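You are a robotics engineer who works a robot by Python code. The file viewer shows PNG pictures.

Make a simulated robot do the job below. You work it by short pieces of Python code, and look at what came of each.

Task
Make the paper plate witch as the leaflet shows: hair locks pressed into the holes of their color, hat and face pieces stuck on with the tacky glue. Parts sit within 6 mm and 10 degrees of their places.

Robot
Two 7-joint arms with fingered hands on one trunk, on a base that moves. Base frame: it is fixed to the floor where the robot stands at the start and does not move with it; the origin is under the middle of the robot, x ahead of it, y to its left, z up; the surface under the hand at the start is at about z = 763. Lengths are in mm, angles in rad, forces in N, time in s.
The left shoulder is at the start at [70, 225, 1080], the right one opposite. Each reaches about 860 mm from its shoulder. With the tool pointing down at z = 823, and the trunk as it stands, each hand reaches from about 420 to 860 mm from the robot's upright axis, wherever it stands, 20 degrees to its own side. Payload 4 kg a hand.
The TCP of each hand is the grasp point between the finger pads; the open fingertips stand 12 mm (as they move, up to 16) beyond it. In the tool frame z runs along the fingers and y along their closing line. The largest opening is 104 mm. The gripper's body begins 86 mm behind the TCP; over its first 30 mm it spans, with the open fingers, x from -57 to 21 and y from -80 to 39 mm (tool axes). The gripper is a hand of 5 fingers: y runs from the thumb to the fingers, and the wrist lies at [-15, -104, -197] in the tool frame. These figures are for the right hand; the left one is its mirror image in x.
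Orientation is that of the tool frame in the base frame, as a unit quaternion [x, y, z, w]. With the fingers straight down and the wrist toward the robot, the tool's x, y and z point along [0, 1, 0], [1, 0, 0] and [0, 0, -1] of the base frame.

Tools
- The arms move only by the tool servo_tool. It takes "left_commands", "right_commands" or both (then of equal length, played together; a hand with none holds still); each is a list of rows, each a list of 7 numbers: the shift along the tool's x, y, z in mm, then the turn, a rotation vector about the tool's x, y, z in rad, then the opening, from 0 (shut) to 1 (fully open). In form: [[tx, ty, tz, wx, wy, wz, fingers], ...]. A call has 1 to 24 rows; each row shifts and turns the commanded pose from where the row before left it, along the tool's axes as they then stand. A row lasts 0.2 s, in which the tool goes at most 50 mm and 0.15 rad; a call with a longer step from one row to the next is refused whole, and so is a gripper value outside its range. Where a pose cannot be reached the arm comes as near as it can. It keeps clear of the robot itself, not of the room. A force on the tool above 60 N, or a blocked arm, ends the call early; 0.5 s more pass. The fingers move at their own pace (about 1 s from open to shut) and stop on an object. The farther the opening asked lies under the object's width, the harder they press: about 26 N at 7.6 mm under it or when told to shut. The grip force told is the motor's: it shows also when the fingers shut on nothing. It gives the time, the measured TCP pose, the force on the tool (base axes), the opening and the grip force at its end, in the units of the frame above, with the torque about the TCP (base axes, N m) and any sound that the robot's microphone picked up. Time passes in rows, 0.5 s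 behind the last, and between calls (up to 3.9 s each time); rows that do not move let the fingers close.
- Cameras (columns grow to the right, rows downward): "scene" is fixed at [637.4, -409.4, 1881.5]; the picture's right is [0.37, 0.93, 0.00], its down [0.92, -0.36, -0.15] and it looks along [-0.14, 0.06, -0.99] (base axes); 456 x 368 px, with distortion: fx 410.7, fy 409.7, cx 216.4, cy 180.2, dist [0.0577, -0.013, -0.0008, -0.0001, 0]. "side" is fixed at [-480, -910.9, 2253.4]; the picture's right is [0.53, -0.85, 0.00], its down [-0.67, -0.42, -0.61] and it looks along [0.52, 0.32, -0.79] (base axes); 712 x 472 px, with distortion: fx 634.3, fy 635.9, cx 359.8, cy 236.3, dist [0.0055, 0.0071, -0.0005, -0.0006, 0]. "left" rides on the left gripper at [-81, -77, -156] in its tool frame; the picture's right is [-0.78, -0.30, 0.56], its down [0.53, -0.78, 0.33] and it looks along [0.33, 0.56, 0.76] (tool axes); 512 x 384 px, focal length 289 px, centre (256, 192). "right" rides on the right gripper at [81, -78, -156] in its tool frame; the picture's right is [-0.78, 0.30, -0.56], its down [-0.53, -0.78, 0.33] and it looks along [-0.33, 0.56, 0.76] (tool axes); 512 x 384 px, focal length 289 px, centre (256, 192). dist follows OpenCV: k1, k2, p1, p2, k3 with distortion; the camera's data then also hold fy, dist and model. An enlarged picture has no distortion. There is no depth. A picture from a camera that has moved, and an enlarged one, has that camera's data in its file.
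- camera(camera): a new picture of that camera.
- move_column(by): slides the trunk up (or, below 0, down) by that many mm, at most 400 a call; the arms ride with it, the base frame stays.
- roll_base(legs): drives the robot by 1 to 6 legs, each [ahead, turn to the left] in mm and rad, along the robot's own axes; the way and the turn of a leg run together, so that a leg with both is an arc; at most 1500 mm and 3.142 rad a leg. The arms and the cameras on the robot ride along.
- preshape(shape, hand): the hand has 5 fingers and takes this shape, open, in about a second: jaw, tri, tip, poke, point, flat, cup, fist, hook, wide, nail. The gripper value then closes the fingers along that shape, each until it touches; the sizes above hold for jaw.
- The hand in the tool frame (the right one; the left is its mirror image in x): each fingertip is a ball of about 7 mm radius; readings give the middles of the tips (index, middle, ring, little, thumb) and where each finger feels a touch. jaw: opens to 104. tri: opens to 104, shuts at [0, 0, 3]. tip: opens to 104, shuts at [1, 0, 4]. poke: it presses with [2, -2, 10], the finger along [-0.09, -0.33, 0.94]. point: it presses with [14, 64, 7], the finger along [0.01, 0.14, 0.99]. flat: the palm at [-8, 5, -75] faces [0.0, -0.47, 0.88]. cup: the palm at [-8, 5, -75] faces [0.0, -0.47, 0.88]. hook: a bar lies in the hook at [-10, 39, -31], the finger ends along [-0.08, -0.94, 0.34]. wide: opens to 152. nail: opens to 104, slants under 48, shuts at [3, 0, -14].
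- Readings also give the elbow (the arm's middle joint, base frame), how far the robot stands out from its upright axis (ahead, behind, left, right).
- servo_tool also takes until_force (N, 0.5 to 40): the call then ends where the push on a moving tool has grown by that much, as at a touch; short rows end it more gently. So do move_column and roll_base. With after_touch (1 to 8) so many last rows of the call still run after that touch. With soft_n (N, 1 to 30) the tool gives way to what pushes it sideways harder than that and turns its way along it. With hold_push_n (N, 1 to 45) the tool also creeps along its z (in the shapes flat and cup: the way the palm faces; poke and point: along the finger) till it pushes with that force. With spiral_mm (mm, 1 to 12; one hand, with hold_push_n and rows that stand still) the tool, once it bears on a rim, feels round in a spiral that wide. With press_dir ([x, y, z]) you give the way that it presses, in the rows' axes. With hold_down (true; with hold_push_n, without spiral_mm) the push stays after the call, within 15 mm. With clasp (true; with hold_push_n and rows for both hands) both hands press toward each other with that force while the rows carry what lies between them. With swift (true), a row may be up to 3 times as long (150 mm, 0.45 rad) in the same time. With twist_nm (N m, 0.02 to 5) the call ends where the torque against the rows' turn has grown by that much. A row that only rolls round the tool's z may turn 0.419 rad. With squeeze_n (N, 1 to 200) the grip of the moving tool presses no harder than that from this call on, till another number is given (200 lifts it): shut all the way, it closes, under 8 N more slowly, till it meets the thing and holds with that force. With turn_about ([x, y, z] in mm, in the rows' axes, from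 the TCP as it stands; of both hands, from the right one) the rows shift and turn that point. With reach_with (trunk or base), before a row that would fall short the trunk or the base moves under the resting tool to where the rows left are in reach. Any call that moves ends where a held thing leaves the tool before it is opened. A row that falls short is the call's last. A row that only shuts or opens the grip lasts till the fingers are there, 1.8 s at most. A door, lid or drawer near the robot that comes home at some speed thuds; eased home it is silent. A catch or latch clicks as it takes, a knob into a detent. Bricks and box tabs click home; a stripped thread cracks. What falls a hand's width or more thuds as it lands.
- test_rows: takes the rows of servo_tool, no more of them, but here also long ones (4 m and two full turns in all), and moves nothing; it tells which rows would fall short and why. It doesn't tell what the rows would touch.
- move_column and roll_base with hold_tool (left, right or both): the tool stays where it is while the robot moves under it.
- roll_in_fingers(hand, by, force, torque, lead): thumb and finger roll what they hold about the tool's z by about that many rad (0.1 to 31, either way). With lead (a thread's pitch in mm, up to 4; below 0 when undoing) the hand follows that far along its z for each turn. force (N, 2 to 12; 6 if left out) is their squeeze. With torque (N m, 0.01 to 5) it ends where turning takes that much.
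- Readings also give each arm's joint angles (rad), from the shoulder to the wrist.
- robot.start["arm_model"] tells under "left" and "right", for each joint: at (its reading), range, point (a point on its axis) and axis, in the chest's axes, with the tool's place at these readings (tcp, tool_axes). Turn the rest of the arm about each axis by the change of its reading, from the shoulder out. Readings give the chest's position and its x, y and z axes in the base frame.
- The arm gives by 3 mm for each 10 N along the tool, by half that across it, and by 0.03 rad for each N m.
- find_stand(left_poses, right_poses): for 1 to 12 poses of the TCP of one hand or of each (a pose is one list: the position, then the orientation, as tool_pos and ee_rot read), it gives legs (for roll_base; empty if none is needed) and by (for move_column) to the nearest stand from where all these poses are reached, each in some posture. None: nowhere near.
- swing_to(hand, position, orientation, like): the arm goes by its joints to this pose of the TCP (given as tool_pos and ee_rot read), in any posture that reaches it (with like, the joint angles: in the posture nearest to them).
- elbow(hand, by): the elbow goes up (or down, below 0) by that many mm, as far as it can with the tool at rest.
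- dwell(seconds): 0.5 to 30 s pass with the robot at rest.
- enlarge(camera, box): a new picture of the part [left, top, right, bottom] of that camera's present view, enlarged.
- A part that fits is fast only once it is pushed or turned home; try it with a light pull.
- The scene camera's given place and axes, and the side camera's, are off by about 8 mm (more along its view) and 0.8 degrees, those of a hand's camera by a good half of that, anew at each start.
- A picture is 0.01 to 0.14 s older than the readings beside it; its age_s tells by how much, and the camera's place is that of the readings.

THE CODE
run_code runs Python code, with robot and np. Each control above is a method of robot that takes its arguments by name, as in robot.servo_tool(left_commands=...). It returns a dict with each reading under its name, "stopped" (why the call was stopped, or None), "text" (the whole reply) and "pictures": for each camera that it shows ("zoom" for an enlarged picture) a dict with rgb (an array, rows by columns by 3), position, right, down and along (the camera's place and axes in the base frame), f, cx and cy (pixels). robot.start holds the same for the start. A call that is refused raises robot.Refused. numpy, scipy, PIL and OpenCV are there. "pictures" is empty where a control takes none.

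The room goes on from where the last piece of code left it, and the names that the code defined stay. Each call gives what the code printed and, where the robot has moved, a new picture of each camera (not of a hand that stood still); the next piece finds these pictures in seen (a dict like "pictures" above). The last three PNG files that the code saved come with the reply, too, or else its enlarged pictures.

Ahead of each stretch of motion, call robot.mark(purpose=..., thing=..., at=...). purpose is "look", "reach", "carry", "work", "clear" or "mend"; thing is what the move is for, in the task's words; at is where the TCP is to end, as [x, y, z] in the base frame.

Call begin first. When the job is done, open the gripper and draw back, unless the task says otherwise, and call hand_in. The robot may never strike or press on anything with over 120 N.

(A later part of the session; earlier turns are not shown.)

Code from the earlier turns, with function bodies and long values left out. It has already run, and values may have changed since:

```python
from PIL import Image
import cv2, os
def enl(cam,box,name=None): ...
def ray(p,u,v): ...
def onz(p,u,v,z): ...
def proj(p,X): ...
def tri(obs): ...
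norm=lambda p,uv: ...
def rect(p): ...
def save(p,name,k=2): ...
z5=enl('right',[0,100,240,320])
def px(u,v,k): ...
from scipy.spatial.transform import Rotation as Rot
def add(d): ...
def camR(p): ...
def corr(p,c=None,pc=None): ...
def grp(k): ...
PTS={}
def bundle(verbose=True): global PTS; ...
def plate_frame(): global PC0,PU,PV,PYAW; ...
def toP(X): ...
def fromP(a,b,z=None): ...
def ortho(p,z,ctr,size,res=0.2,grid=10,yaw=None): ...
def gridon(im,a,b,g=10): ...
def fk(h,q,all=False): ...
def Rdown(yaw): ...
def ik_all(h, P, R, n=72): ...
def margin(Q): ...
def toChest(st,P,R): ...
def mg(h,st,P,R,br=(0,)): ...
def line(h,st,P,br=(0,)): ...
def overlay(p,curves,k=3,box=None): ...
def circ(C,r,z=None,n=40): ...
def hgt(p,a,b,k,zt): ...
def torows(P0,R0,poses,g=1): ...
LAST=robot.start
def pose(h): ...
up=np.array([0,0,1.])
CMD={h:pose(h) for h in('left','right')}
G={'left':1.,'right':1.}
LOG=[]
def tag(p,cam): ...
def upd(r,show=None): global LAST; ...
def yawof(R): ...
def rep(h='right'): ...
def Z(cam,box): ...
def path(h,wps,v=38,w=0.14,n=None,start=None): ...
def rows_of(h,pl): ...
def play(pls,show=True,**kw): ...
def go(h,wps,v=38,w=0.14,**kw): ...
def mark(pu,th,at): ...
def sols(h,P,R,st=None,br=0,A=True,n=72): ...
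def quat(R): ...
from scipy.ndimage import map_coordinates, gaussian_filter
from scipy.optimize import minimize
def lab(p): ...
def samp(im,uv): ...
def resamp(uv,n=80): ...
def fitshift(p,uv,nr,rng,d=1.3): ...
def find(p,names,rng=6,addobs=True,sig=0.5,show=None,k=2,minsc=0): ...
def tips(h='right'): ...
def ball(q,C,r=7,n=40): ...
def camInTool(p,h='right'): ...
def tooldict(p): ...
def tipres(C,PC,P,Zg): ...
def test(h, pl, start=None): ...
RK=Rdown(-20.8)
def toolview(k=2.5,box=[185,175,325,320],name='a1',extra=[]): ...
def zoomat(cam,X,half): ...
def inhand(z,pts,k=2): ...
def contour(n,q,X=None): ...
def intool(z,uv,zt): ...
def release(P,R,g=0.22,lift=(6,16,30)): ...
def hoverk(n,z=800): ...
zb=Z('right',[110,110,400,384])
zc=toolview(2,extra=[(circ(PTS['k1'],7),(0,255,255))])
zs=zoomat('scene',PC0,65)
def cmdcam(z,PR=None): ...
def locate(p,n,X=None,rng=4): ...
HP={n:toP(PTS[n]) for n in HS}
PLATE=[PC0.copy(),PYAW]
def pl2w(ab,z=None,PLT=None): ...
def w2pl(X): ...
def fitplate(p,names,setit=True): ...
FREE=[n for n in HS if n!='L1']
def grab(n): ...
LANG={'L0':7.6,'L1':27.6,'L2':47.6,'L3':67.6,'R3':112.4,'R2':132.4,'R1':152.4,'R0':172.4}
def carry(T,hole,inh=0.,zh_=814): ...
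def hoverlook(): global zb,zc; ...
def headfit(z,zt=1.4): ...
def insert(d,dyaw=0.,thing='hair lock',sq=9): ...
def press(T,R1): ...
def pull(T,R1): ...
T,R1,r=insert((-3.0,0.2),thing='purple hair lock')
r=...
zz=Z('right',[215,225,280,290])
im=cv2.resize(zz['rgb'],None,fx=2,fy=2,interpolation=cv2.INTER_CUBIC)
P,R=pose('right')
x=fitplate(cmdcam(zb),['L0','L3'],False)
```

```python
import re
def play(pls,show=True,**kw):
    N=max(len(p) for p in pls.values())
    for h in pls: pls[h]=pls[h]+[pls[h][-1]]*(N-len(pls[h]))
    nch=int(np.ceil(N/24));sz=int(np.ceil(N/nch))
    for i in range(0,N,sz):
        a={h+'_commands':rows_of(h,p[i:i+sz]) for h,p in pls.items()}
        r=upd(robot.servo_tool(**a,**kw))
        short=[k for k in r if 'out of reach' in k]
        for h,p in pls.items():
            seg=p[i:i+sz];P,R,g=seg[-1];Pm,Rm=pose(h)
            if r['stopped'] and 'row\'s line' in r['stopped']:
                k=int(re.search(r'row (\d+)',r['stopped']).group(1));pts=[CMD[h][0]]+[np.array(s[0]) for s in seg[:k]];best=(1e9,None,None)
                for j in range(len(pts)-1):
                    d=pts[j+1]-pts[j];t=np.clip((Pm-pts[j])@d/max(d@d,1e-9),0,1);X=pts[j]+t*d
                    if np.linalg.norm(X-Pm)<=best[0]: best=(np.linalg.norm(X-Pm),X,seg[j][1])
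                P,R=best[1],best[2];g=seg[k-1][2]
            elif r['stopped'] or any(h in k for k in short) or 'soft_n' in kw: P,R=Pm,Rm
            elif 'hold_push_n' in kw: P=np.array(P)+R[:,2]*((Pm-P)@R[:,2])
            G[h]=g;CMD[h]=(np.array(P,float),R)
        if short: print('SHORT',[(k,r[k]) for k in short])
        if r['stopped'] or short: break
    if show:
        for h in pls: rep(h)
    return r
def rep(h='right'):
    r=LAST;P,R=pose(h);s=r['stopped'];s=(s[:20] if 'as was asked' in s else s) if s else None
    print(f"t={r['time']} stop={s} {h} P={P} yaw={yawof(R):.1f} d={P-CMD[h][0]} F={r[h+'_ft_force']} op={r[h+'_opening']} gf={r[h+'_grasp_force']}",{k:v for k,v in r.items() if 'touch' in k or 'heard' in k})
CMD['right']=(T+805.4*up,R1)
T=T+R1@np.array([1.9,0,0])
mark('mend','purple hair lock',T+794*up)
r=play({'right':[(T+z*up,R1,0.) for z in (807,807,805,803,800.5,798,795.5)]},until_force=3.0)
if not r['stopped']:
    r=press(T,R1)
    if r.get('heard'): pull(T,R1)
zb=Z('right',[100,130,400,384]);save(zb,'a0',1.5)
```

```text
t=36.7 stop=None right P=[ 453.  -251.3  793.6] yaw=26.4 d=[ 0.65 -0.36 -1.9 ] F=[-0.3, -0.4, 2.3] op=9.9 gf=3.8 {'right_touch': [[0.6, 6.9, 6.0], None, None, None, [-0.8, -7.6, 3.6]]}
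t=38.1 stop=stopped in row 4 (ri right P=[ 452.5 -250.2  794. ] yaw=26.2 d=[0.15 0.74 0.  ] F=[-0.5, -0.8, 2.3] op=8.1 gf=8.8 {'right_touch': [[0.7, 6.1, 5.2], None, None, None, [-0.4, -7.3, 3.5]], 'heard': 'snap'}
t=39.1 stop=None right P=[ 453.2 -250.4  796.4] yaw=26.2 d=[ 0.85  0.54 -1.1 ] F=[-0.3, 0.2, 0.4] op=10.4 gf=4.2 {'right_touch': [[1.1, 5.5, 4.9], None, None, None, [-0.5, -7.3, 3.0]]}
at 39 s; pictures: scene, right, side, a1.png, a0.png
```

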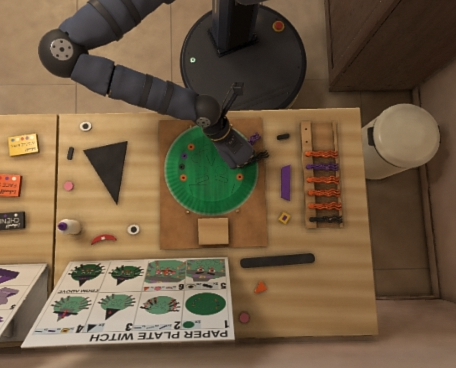

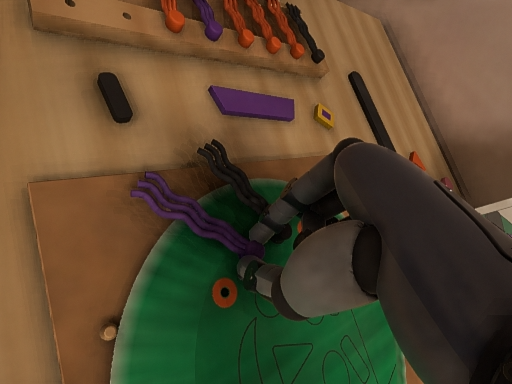

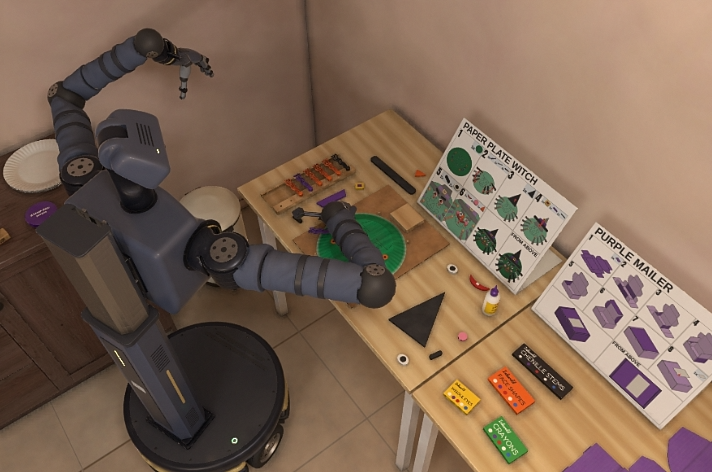

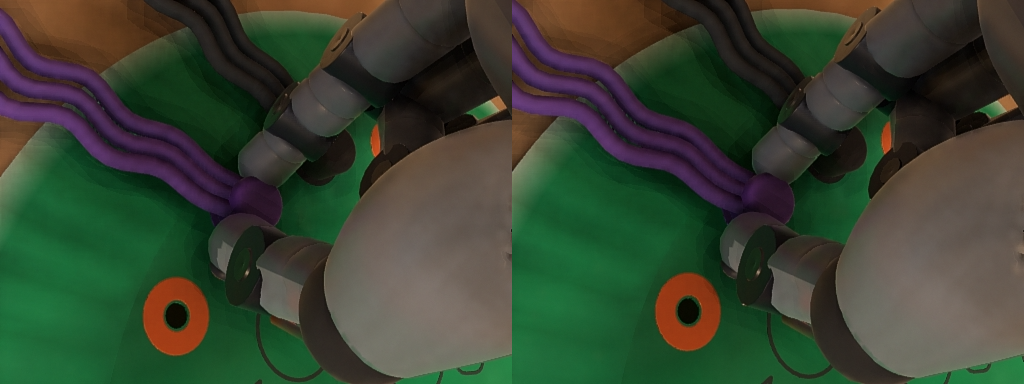

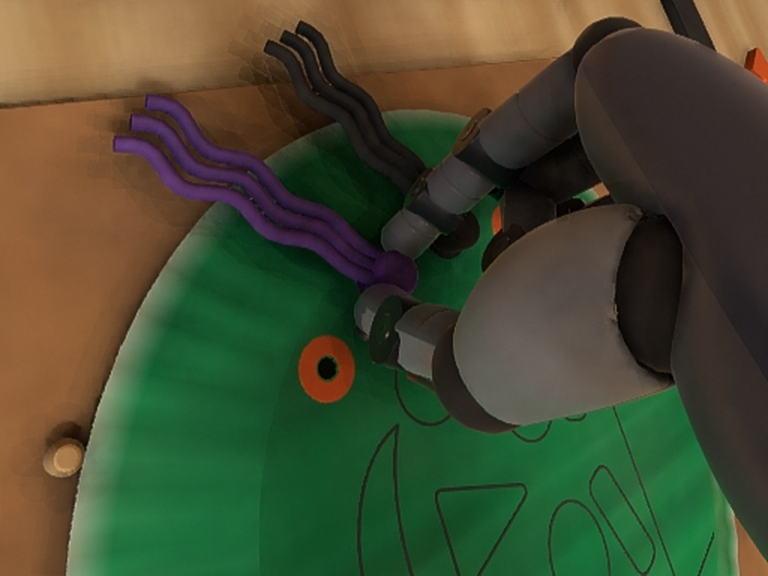

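```python
def leave(T,R1,thing,nxt,nthing,dy=-1.0):
    P0=T+794.6*up;P1=P0+R1@np.array([0,dy,0])
    mark('clear',thing,P1+25*up)
    play({'right':[(P0,R1,0.),(P0,R1,0.175),(P1+4*up,R1,0.175),(P1+13*up,R1,0.175)]},show=False)
    if nxt is None: return
    Hk=hoverk(nxt,801);mark('reach',nthing,hoverk(nxt,789))
    y0=yawof(R1);mid=(P1+Hk)/2;mid[2]=845
    pl=path('right',[(P1+34*up,Rdown(y0-4),.2),(mid,Rdown((y0-20.8)/2),.22),(Hk+18*up,RK,.22),(Hk,RK,.22,11)],v=34);pl+=pl[-1:]
    t=test('right',pl);print(t);assert t.startswith('every row')
    return play({'right':pl})
def meanpose(): return ((CMD['right'][0]+pose('right')[0])/2,CMD['right'][1])
def platecheck():
    global zs
    zs=zoomat('scene',PC0,70);fitplate(zs,FREE)
    im,a,b=ortho(zs,783,(0,-10),(360,280),0.35);Image.fromarray(gridon(im,a,b,20)).save('a2.png')
FREE.remove('L2')
leave(T,R1,'purple hair lock','k2','orange hair lock')
platecheck()
z=toolview(1.5);X,sc=locate(cmdcam(z,meanpose()),'k2');print(X-PTS['k2'],sc)
```

```text
every row is in reach
t=43.3 stop=None right P=[520.1 -70.8 801.9] yaw=-20.7 d=[-0.54 -0.17  0.9 ] F=[0.2, -0.6, -0.3] op=21.7 gf=0.1 {}
plate [ 455.39 -330.13  -21.34] from ['L0', 'L3', 'R0', 'R1', 'R2', 'R3'] res 0.19
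[ 0.26 -0.36  0.  ] 4.961310386657715
at 43 s; pictures: scene, right, side, a2.png, a1.png
```

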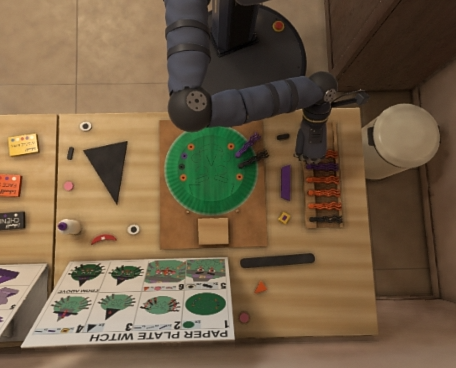

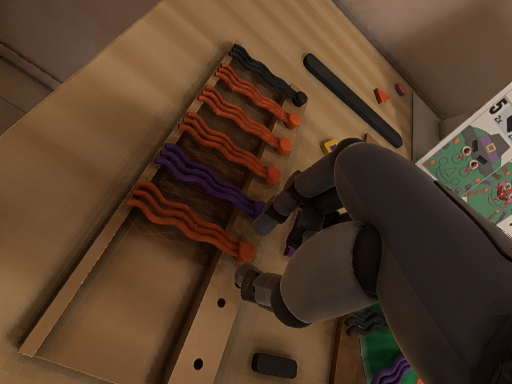

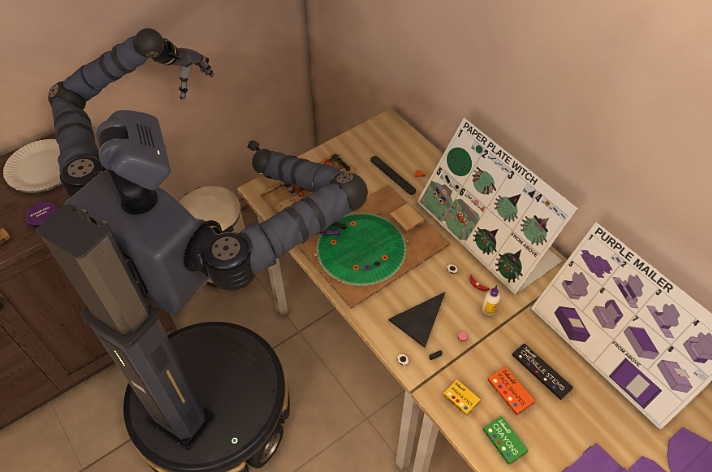

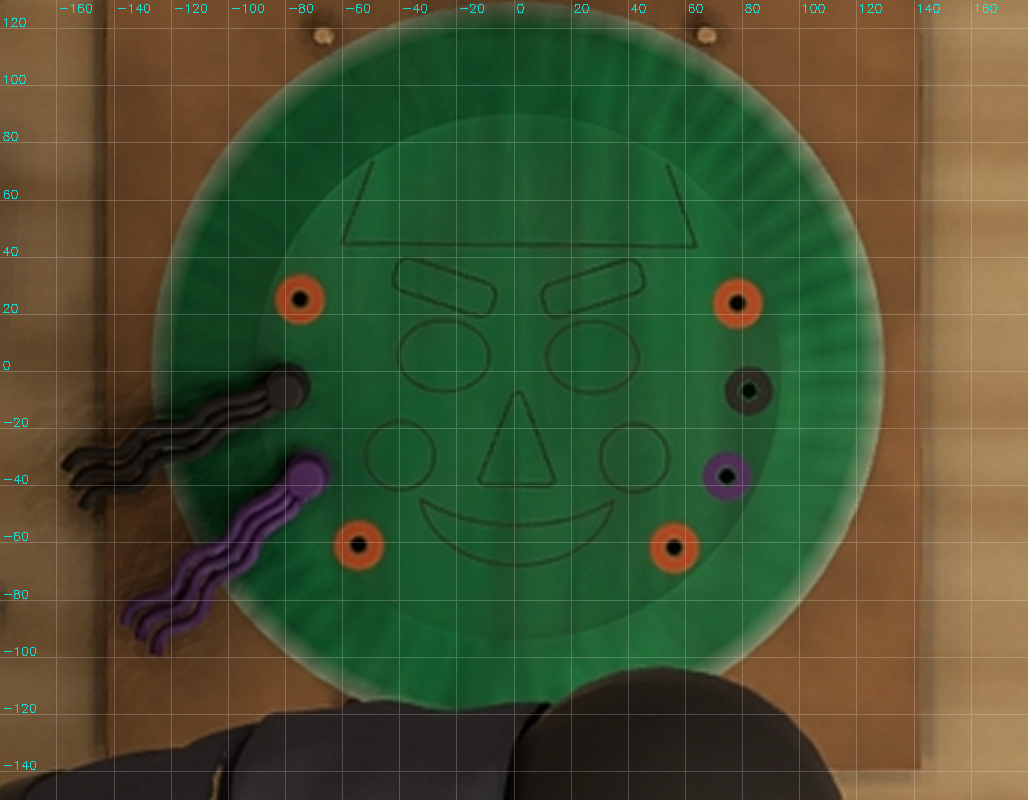

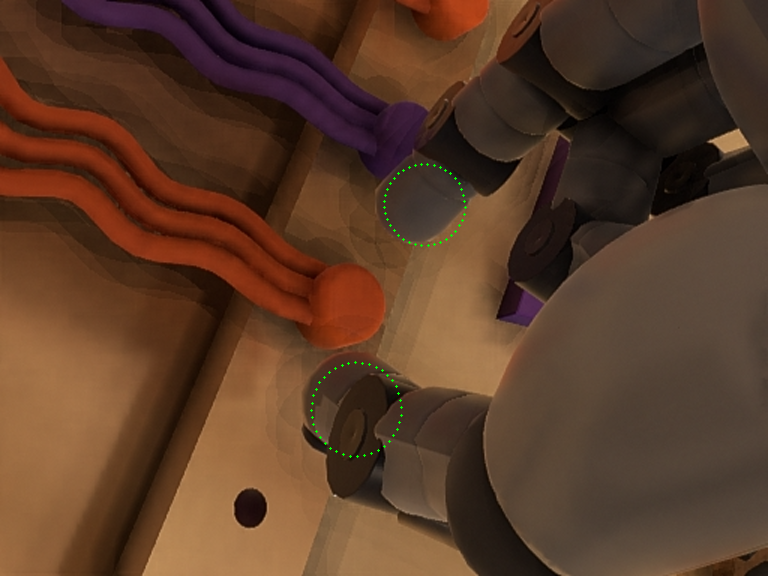

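```python
HEADT=np.array([0.3,-1.6,0]);HOFF=np.array([-0.2,-1.2,0])
def grab(n):
    z=Z('right',[185,175,325,320]);X,sc=locate(cmdcam(z,meanpose()),n);print(n,'seen off by',X-PTS[n],sc)
    assert np.linalg.norm(X-PTS[n])<3.5
    X=(X+PTS[n])/2;T=X-RK@np.array([.5,-1.0,0]);T[2]=789.0
    r=play({'right':[(T+7*up,RK,.22),(T+2*up,RK,.22),(T,RK,.22),(T,RK,.22),(T,RK,0.)]},squeeze_n=9)
    print(LAST['right_fingertips'][0],LAST['right_fingertips'][4])
    assert r['stopped'] is None and 7<r['right_opening']<13.5
    return T
def carry(T,hole,inh=2.,zh_=812):
    yaw=PLATE[1]+LANG[hole]+inh;y0=yawof(CMD['right'][1]);R1=Rdown(yaw);R0=CMD['right'][1]
    X=pl2w(HP[hole],0)+HOFF-R1@HEADT;X[2]=0
    mid=(T+X)/2;mid[2]=846
    pl=[(T+dz*up,R0,0.) for dz in (4,11,22)]
    pl+=path('right',[(T+[0,0,40]+(X-T)*[.1,.1,0],Rdown(y0+(yaw-y0)*.1),0),(mid,Rdown((y0+yaw)/2),0),(X+828*up,R1,0),(X+zh_*up,R1,0,10)],v=36,start=(T+22*up,R0));pl+=pl[-1:]
    t=test('right',pl);print(t);assert t.startswith('every row')
    return play({'right':pl})
def hover(hole):
    hoverlook();Xh=headfit(zc);P,R=meanpose()
    nm=[n for n in FREE if n!=hole]
    x=fitplate(cmdcam(zb,(P,R)),nm,False) if any(locate(cmdcam(zb,(P,R)),n,pl2w(HP[n]))[1]>4.3 for n in nm) else [*(PLATE[0]+HOFF)[:2],PLATE[1]]
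    Xw=pl2w(HP[hole],None,(np.array([x[0],x[1],783.4]),x[2]));Xd,sc=locate(cmdcam(zc,(P,R)),hole,Xw,2.5)
    d1=R.T@(Xw-CMD['right'][0])-Xh;d2=R.T@(Xd-CMD['right'][0])-Xh;print('shift by plate fit',d1[:2],'by ring',d2[:2],sc)
T=grab('k2')
mark('carry','orange hair lock',pl2w(HP['L3'],795))
r=carry(T,'L3');hover('L3')
```

```text
k2 seen off by [ 0.26 -0.36  0.  ] 4.9695305824279785
t=45.7 stop=None right P=[522.8 -72.2 788.6] yaw=-20.6 d=[ 1.72 -1.06 -0.4 ] F=[2.9, -0.8, 1.4] op=5.2 gf=8.7 {'right_touch': [[0.2, 5.7, 5.1], None, None, None, [-0.9, -7.4, 2.9]]}
[0.8, 10.1, 4.9] [-0.4, -12.7, 3.3]
Traceback (most recent call last):
  File "code41", line 25, in <module>
    T=grab('k2')
  File "code41", line 9, in grab
    assert r['stopped'] is None and 7<r['right_opening']<13.5
           ^^^^^^^^^^^^^^^^^^^^^^^^^^^^^^^^^^^^^^^^^^^^^^^^^^
AssertionError
at 46 s; pictures: scene, right, side, 112_zoom.png
```

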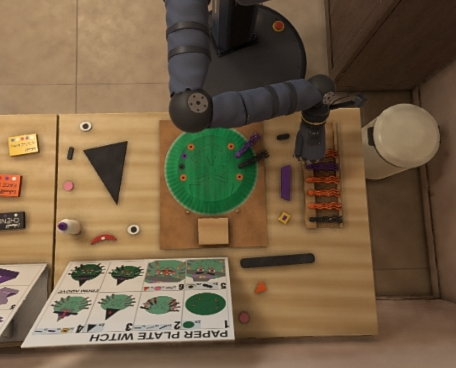

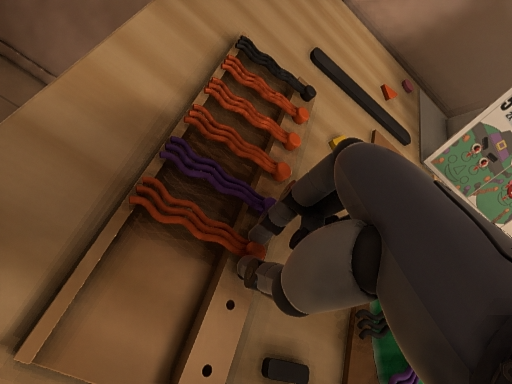

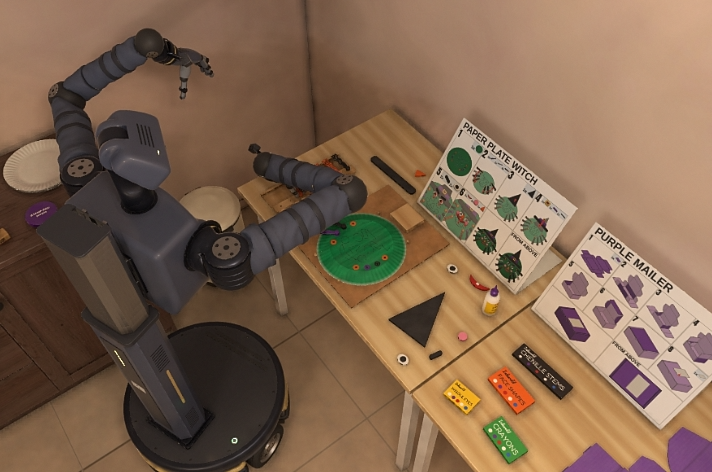

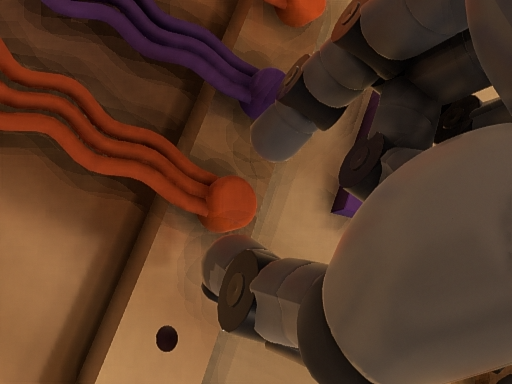

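```python
def held(lo,hi):
    t=LAST.get('right_touch')
    return bool(t and t[0] is not None and t[4] is not None and lo<t[0][1]-t[4][1]<hi)
def grab(n):
    z=Z('right',[185,175,325,320]);X,sc=locate(cmdcam(z,meanpose()),n);print(n,'seen off by',X-PTS[n],sc)
    assert np.linalg.norm(X-PTS[n])<3.5
    X=(X+PTS[n])/2;T=X-RK@np.array([.5,-1.3,0]);T[2]=789.0
    r=play({'right':[(T+7*up,RK,.22),(T+2*up,RK,.22),(T,RK,.22),(T,RK,.22),(T,RK,0.)]},squeeze_n=9)
    print(LAST['right_fingertips'][0],LAST['right_fingertips'][4])
    assert r['stopped'] is None and held(10,18)
    return T
T=CMD['right'][0].copy()
mark('carry','orange hair lock',pl2w(HP['L3'],795))
r=carry(T,'L3');hover('L3')
```

```text
every row is in reach
t=49.1 stop=None right P=[ 420.9 -257.4  811.6] yaw=48.2 d=[-0.51  0.09 -0.4 ] F=[-0.8, 0.1, 0.3] op=4.7 gf=9.6 {'right_touch': [[0.0, 4.7, 4.6], None, None, None, [-0.9, -7.9, 2.6]]}
plate [ 455.04 -331.48  -21.34] from ['L3'] res 0.0
head [-1.   -2.73  1.4 ] 7.152649402618408
shift by plate fit [1.3  1.13] by ring [1.51 0.9 ] 5.001106262207031
at 49 s; pictures: scene, right, side, a0.png, a1.png, a2.png
```

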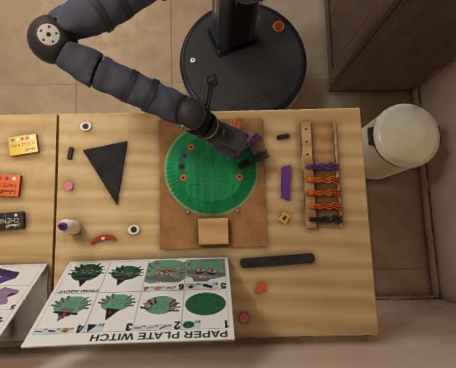

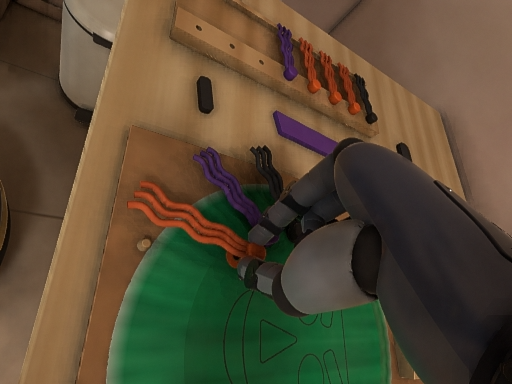

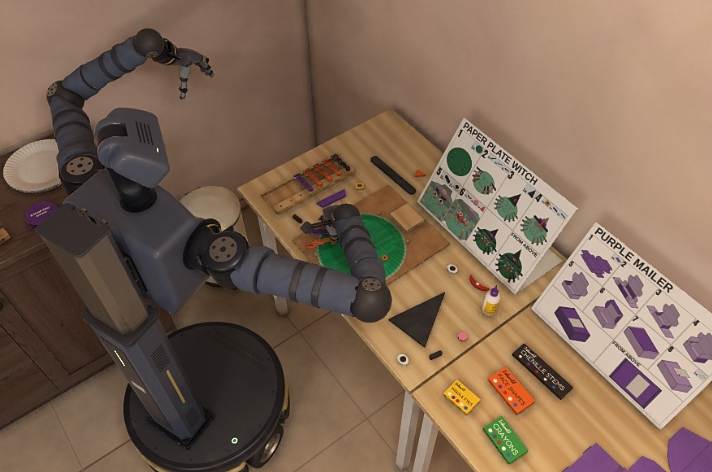

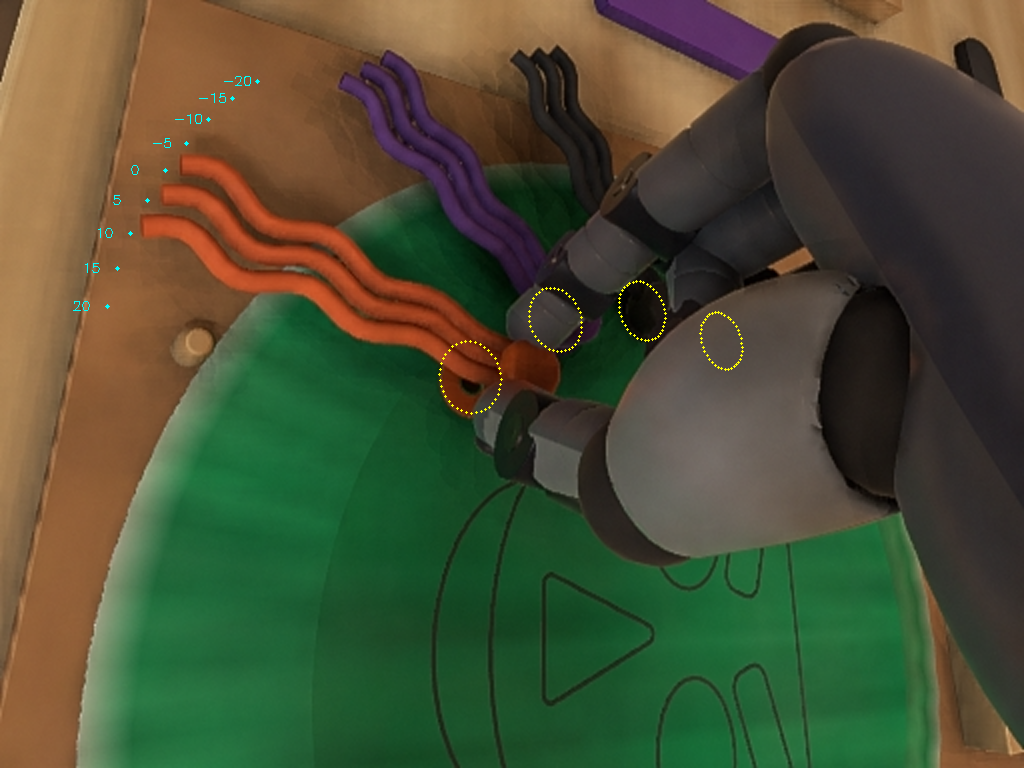

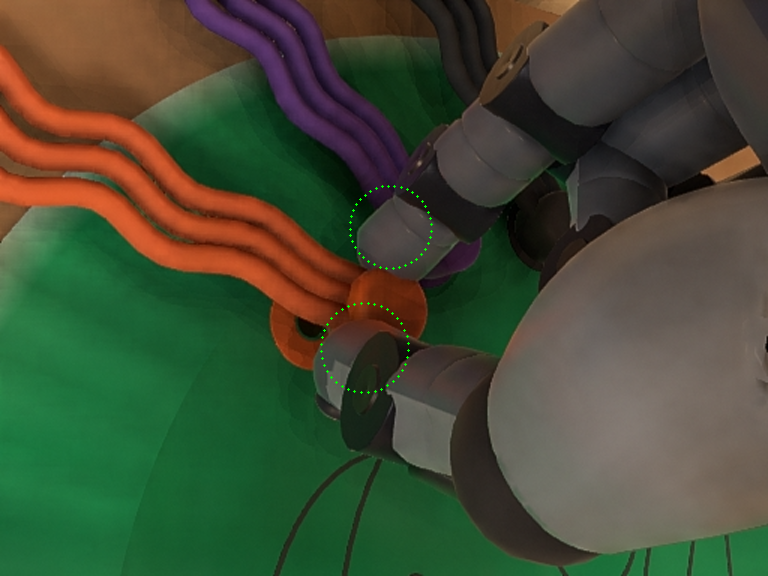

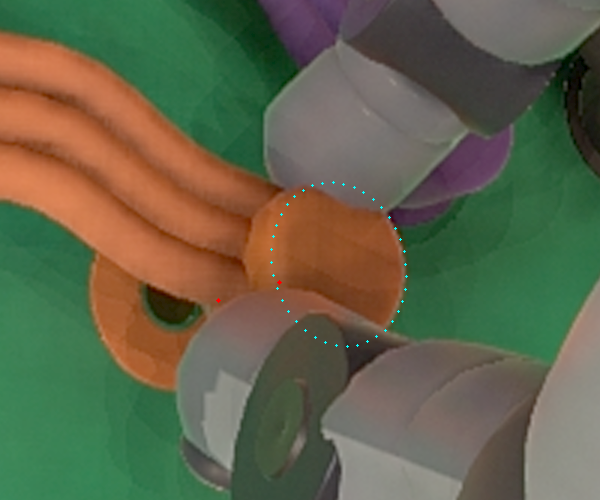

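```python
def insert(d,dyaw=0.,thing='hair lock'):
    P,R=CMD['right'];T=P+R@np.array([d[0],d[1],0]);R1=Rdown(yawof(R)+dyaw);T[2]=0
    mark('work',thing,T+794*up)
    r=play({'right':[(T+z*up,R1,0.) for z in (809.5,807.5,806,804,801.5,799,796.5)]},until_force=3.0)
    return T,R1,r
def press(T,R1):
    return play({'right':[(T+z*up,R1,0.) for z in (794,792,790.5,789,787.5,786)]},until_force=8.0)
def doit(d,dyaw,thing):
    T,R1,r=insert(d,dyaw,thing)
    if not r['stopped'] or pose('right')[0][2]<797:
        r=press(T,R1)
        if r.get('heard'): pull(T,R1);return T,R1,True
    return T,R1,False
T,R1,ok=doit((1.4,1.0),-2.5,'orange hair lock')
if not ok: hover('L3')
```

```text
t=50.8 stop=stopped in row 6 (ri right P=[ 421.9 -255.1  803.7] yaw=45.7 d=[0.87 0.71 0.  ] F=[0.3, 0.5, 1.3] op=4.7 gf=8.4 {'right_touch': [[-0.7, 4.7, 5.7], None, None, None, [-0.5, -8.1, 3.2]]}
plate [ 452.45 -331.73  -21.34] from ['L3'] res 0.0
head [-1.19 -2.57  1.4 ] 7.576563358306885
shift by plate fit [-0.02  0.02] by ring [-0.03 -2.5 ] 4.140101909637451
at 51 s; pictures: scene, right, side, a0.png, a1.png, a2.png
```

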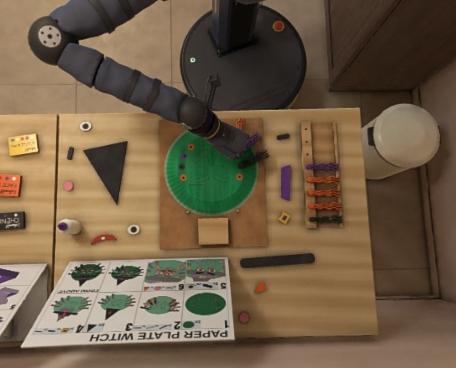

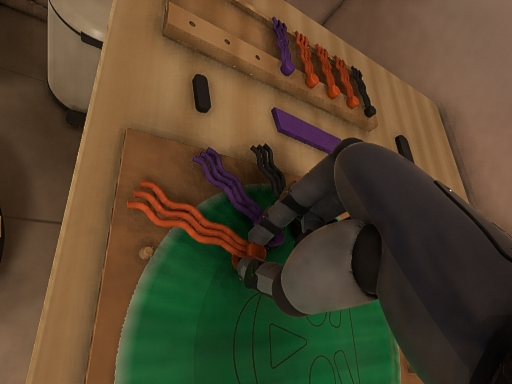

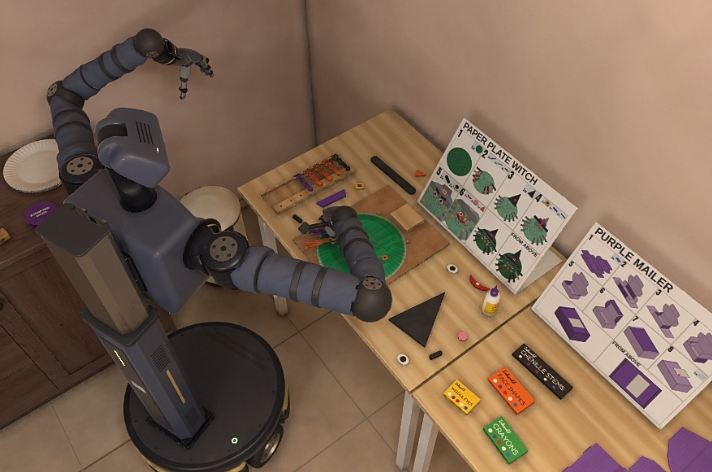

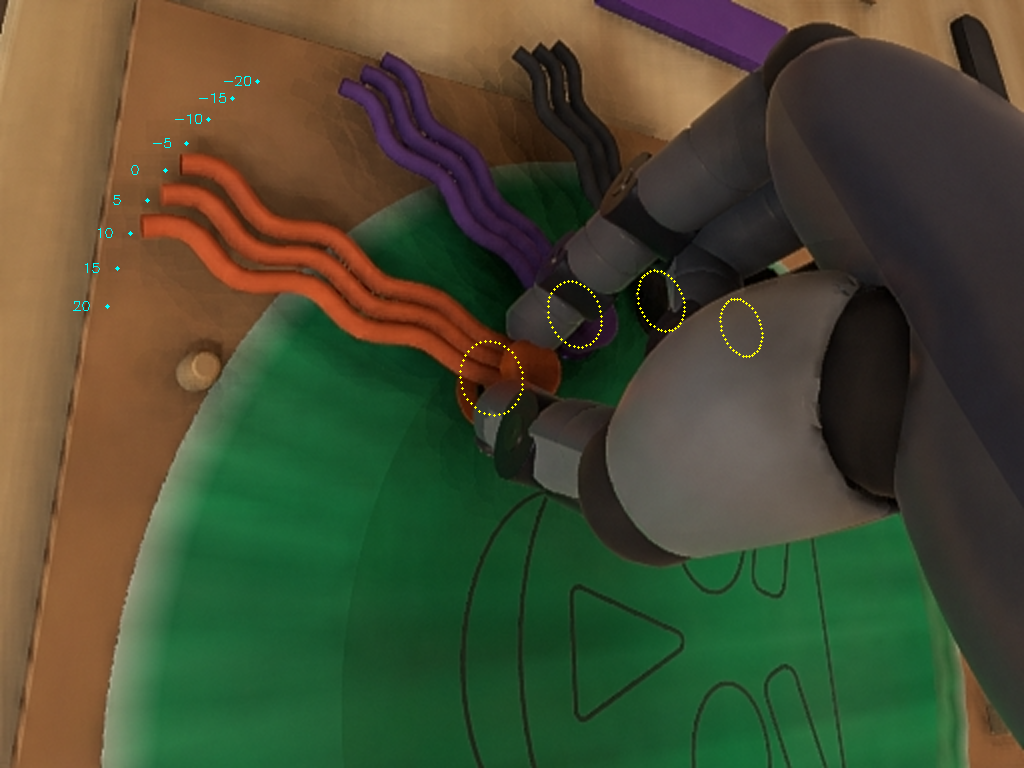

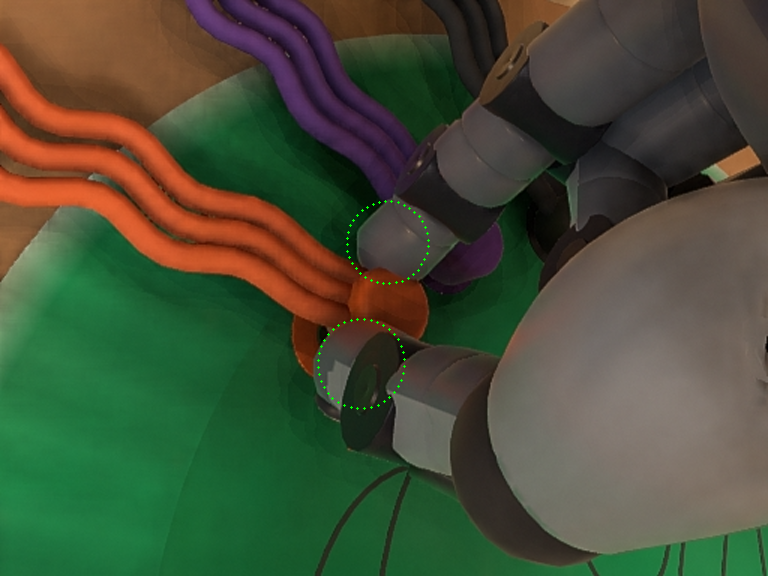

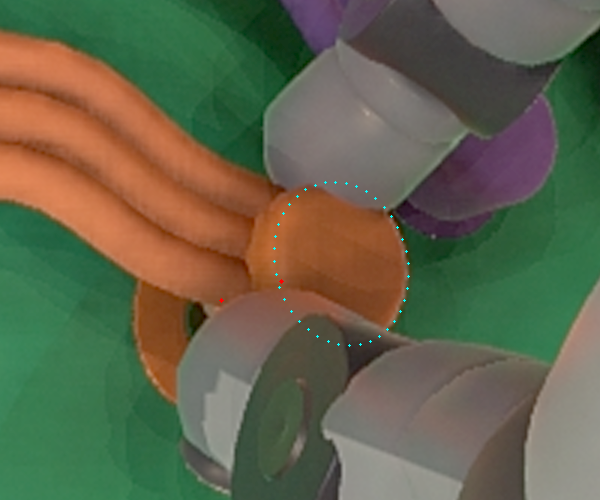

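```python
def arcpts(p0,pm,p1,n=24):
    A=np.array([p0,pm,p1],float);s=np.linalg.solve(np.c_[2*A,np.ones(3)],(A**2).sum(1));c=s[:2];r_=np.sqrt(s[2]+c@c)
    a0,a1=[np.arctan2(*(p-c)[::-1]) for p in (A[0],A[2])];t=np.linspace(a0,a1,n);return c+r_*np.c_[np.cos(t),np.sin(t)]
def seg(a,b,n=12): return np.linspace(a,b,n)
def ell(c,a,b,n=36): t=np.linspace(0,2*np.pi,n,endpoint=False);return np.array(c)+np.c_[a*np.cos(t),b*np.sin(t)]
OUT={'mouth':np.r_[arcpts((-33.6,-43.1),(0,-52),(33.6,-43.1)),arcpts((-33.6,-43.1),(0,-66),(33.6,-43.1))],
 'nose':np.r_[seg((-11,-38),(11,-38)),seg((13.2,-35.5),(1.7,-6.5)),seg((-13.2,-35.5),(-1.7,-6.5))],
 'eyeL':ell((-26,7),16.1,12.6),'eyeR':ell((26,7),16.1,12.6),'chkL':ell((-41,-28),12.1,12.1),'chkR':ell((41,-28),12.1,12.1),
 'hat':np.r_[seg((-62,46.4),(62,46.4),40),seg((-62,46.4),(-52,74)),seg((62,46.4),(52,74))]}
def linefit(p,keys=None,x0=None,show=None,rng=3.):
    q=corr(p);ab=np.concatenate([OUT[k] for k in (keys or OUT)]);g=p['rgb'][...,1].astype(np.float32)+5
    ppm=p['f']/((PLATE[0]-q['position'])@q['along'])
    dk=(gaussian_filter(g,1.6*ppm)-gaussian_filter(g,0.35*ppm))/gaussian_filter(g,1.6*ppm)
    rgb=gaussian_filter(p['rgb'].astype(np.float32),(1.5*ppm,1.5*ppm,0));green=(rgb[...,1]>1.35*rgb[...,0])&(rgb[...,1]>1.2*rgb[...,2])
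    from scipy.ndimage import binary_erosion
    dk=np.clip(dk,-.05,.4)*binary_erosion(green,iterations=int(2*ppm))
    def W(x):
        c,s=np.cos(np.radians(x[2])),np.sin(np.radians(x[2]));return np.c_[x[0]+ab[:,1]*c+ab[:,0]*s,x[1]+ab[:,1]*s-ab[:,0]*c,np.full(len(ab),PLATE[0][2])]
    def sc(x): uv=proj(q,W(x));return -map_coordinates(dk,[uv[:,1],uv[:,0]],order=1,cval=0).sum()
    x0=np.array([*PLATE[0][:2],PLATE[1]]) if x0 is None else np.array(x0)
    c=min((x0+[dx,dy,da] for dx in np.arange(-rng,rng+.1,.5) for dy in np.arange(-rng,rng+.1,.5) for da in(-1,-.5,0,.5,1)),key=sc)
    o=minimize(sc,c,method='Nelder-Mead',options=dict(initial_simplex=c+np.r_[np.zeros((1,3)),np.eye(3)*.3],xatol=.02))
    if show: Image.fromarray(overlay(p,[(W(o.x),(255,255,0))],2)).save(show+'.png')
    print('linefit',o.x,'score',round(-o.fun,1));return o.x
x=linefit(z5,show=None);x=linefit(zs)
def holeintool(hole,z,zt=None):
    P,R=meanpose()
    if zt: P=np.array([P[0],P[1],783.4+zt])
    x=linefit(cmdcam(z,(P,R)),show='a1');Xw=pl2w(HP[hole],None,(np.array([x[0],x[1],783.4]),x[2]));return R.T@(Xw-P),Xw
Ht,Xw=holeintool('L3',zb);print(Ht)
zz=Z('right',[215,225,280,290]);im=overlay(tooldict(zz),[(circ(Ht,8.5),(0,255,255)),(circ(Ht,2.8),(0,255,255)),(Ht,(255,0,0))],2);Image.fromarray((255*(im/255.)**.55).astype(np.uint8)).save('a0.png')
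```

```text
linefit [ 457.82 -329.31  -20.87] score 42.4
linefit [ 455.47 -330.03  -21.47] score 35.7
linefit [ 453.66 -332.45  -21.33] score 22.6
[-0.82 -4.99 20.3 ]
at 51 s; pictures: a1.png, a0.png
```

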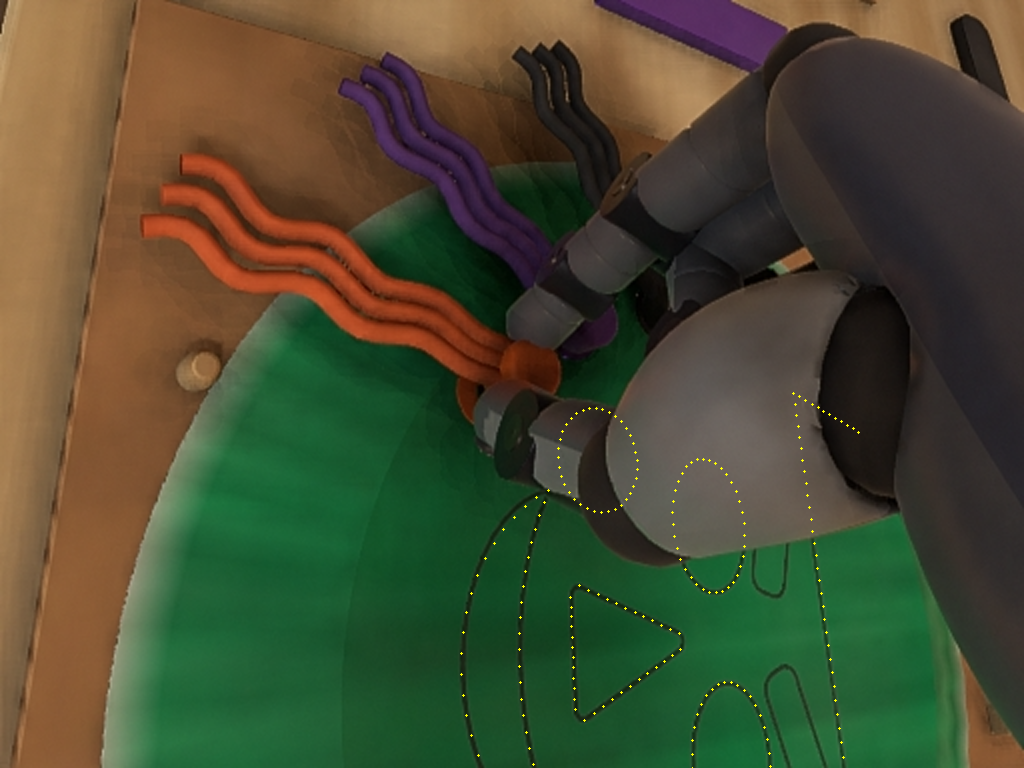

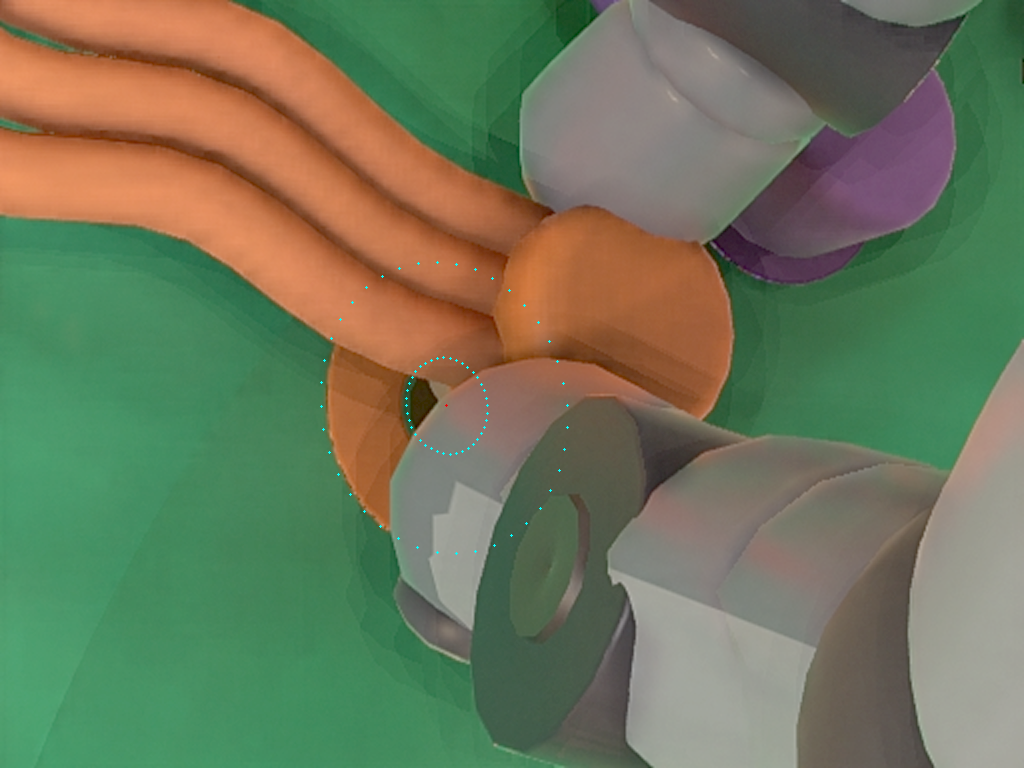

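```python
T=T+R1@np.array([0.1,-2.0,0])
mark('mend','orange hair lock',T+794*up)
r=play({'right':[(T+z*up,R1,0.) for z in (806,805.5)]})
def spiral(T,R1):
    P=CMD['right'][0];r=play({'right':[(P,R1,0.)]*3},hold_push_n=8,spiral_mm=3)
    print([ (k,v) for k,v in r.items() if k not in LOG[0] and k not in('pictures','right_touch')]);return r
r=spiral(T,R1)
zb=Z('right',[100,130,400,384]);save(zb,'a0',1.5)
```

```text
t=51.4 stop=None right P=[ 420.2 -257.3  806. ] yaw=45.7 d=[ 0.64 -0.12  0.5 ] F=[0.0, -0.6, -0.6] op=4.7 gf=8.9 {'right_touch': [[0.6, 5.3, 4.1], None, None, None, [-1.2, -9.4, 3.3]]}
t=53.6 stop=stopped in row 3 (right hand): it sank and bears again, or is held from two sides; the commanded pose is now the measured one right P=[ 419.8 -256.5  795. ] yaw=45.8 d=[0. 0. 0.] F=[1.2, 0.1, 1.4] op=7.2 gf=9.0 {'right_touch': [[-0.5, 4.5, 5.0], None, None, None, [-1.1, -7.7, 2.8]], 'the right tool went since the first touch': [0.6, 0.5, -0.8], 'heard': 'snap'}
[('left_mean force', [0.04, 0.03, -0.14]), ('right_mean force', [0.26, 0.08, 3.77]), ("right joints allow a turn about the tool's z of", [2.443, -3.316]), ('the right tool went since the first touch', [0.6, 0.5, -0.8]), ('heard', 'snap'), ('stopped in row 3 (right hand)', 'it sank and bears again, or is held from two sides; the commanded pose is now the measured one')]
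at 54 s; pictures: scene, right, side, a0.png
```

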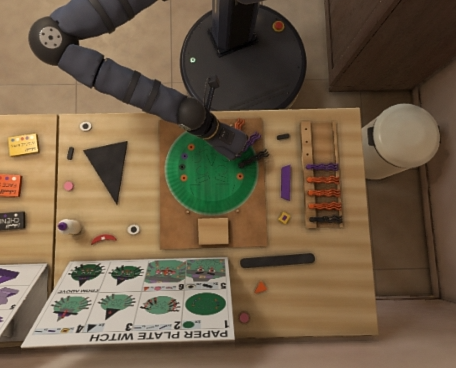

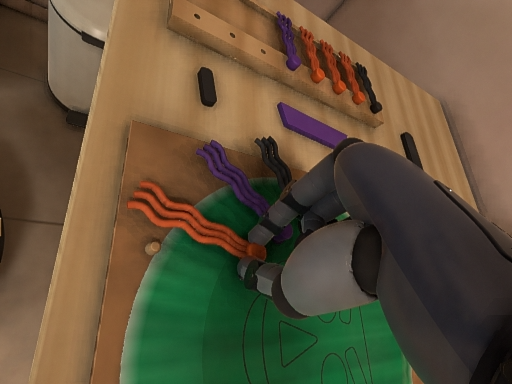

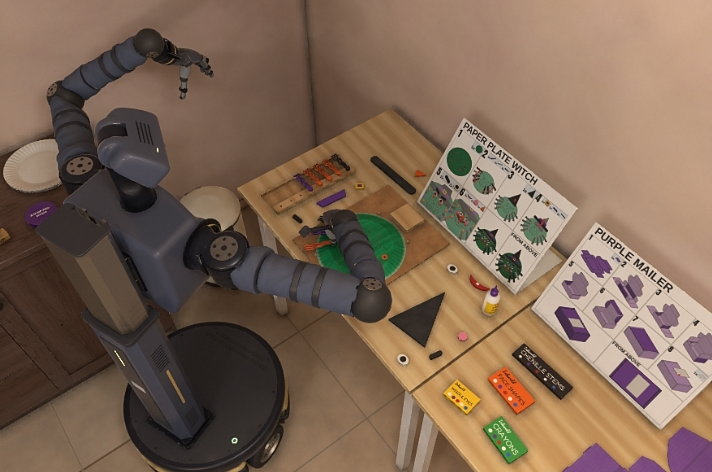

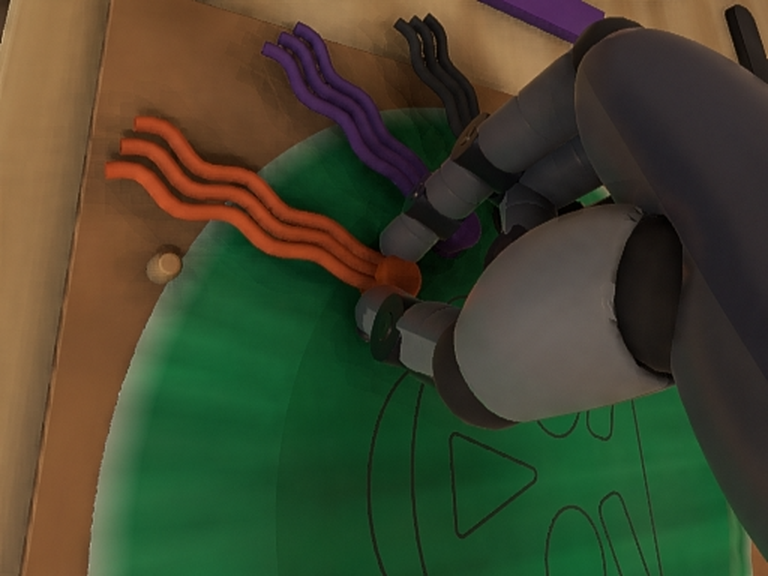

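```python
def sync(h='right',k=0.4):
    P,R=pose(h);Pc,Rc=CMD[h];CMD[h]=(Pc+k*(P-Pc),Rot.from_rotvec(k*Rot.from_matrix(R@Rc.T).as_rotvec()).as_matrix()@Rc)
def pull(R1):
    P=CMD['right'][0].copy();CMD['right']=(P,R1);T=P*[1,1,0]
    za=Z('right',[185,175,325,320])
    r=play({'right':[(T+zz*up,R1,0.) for zz in (P[2]+1.5,P[2]+3)]})
    zb_=Z('right',[185,175,325,320])
    Image.fromarray(np.concatenate([za['rgb'],zb_['rgb']],1)).save('a0.png');return T
T=pull(R1)
FREE.remove('L3')
leave(T,R1,'orange hair lock','k3','purple hair lock')
platecheck()
z=toolview(1.5)
```

```text
t=54.5 stop=None right P=[ 420.6 -255.2  797.2] yaw=45.8 d=[ 0.8  1.3 -0.8] F=[0.6, -0.5, -0.5] op=7.2 gf=8.8 {'right_touch': [[-1.1, 4.7, 4.1], None, None, None, [-1.2, -7.4, 2.6]]}
every row is in reach
t=59.0 stop=None right P=[554.5 -82.6 801.2] yaw=-20.5 d=[0.16 0.85 0.2 ] F=[0.1, -0.2, -0.5] op=21.5 gf=0.3 {}
plate [ 455.93 -329.07  -20.63] from ['L0', 'R0', 'R1', 'R2', 'R3'] res 0.21
at 59 s; pictures: scene, right, side, a0.png, a2.png, a1.png
```

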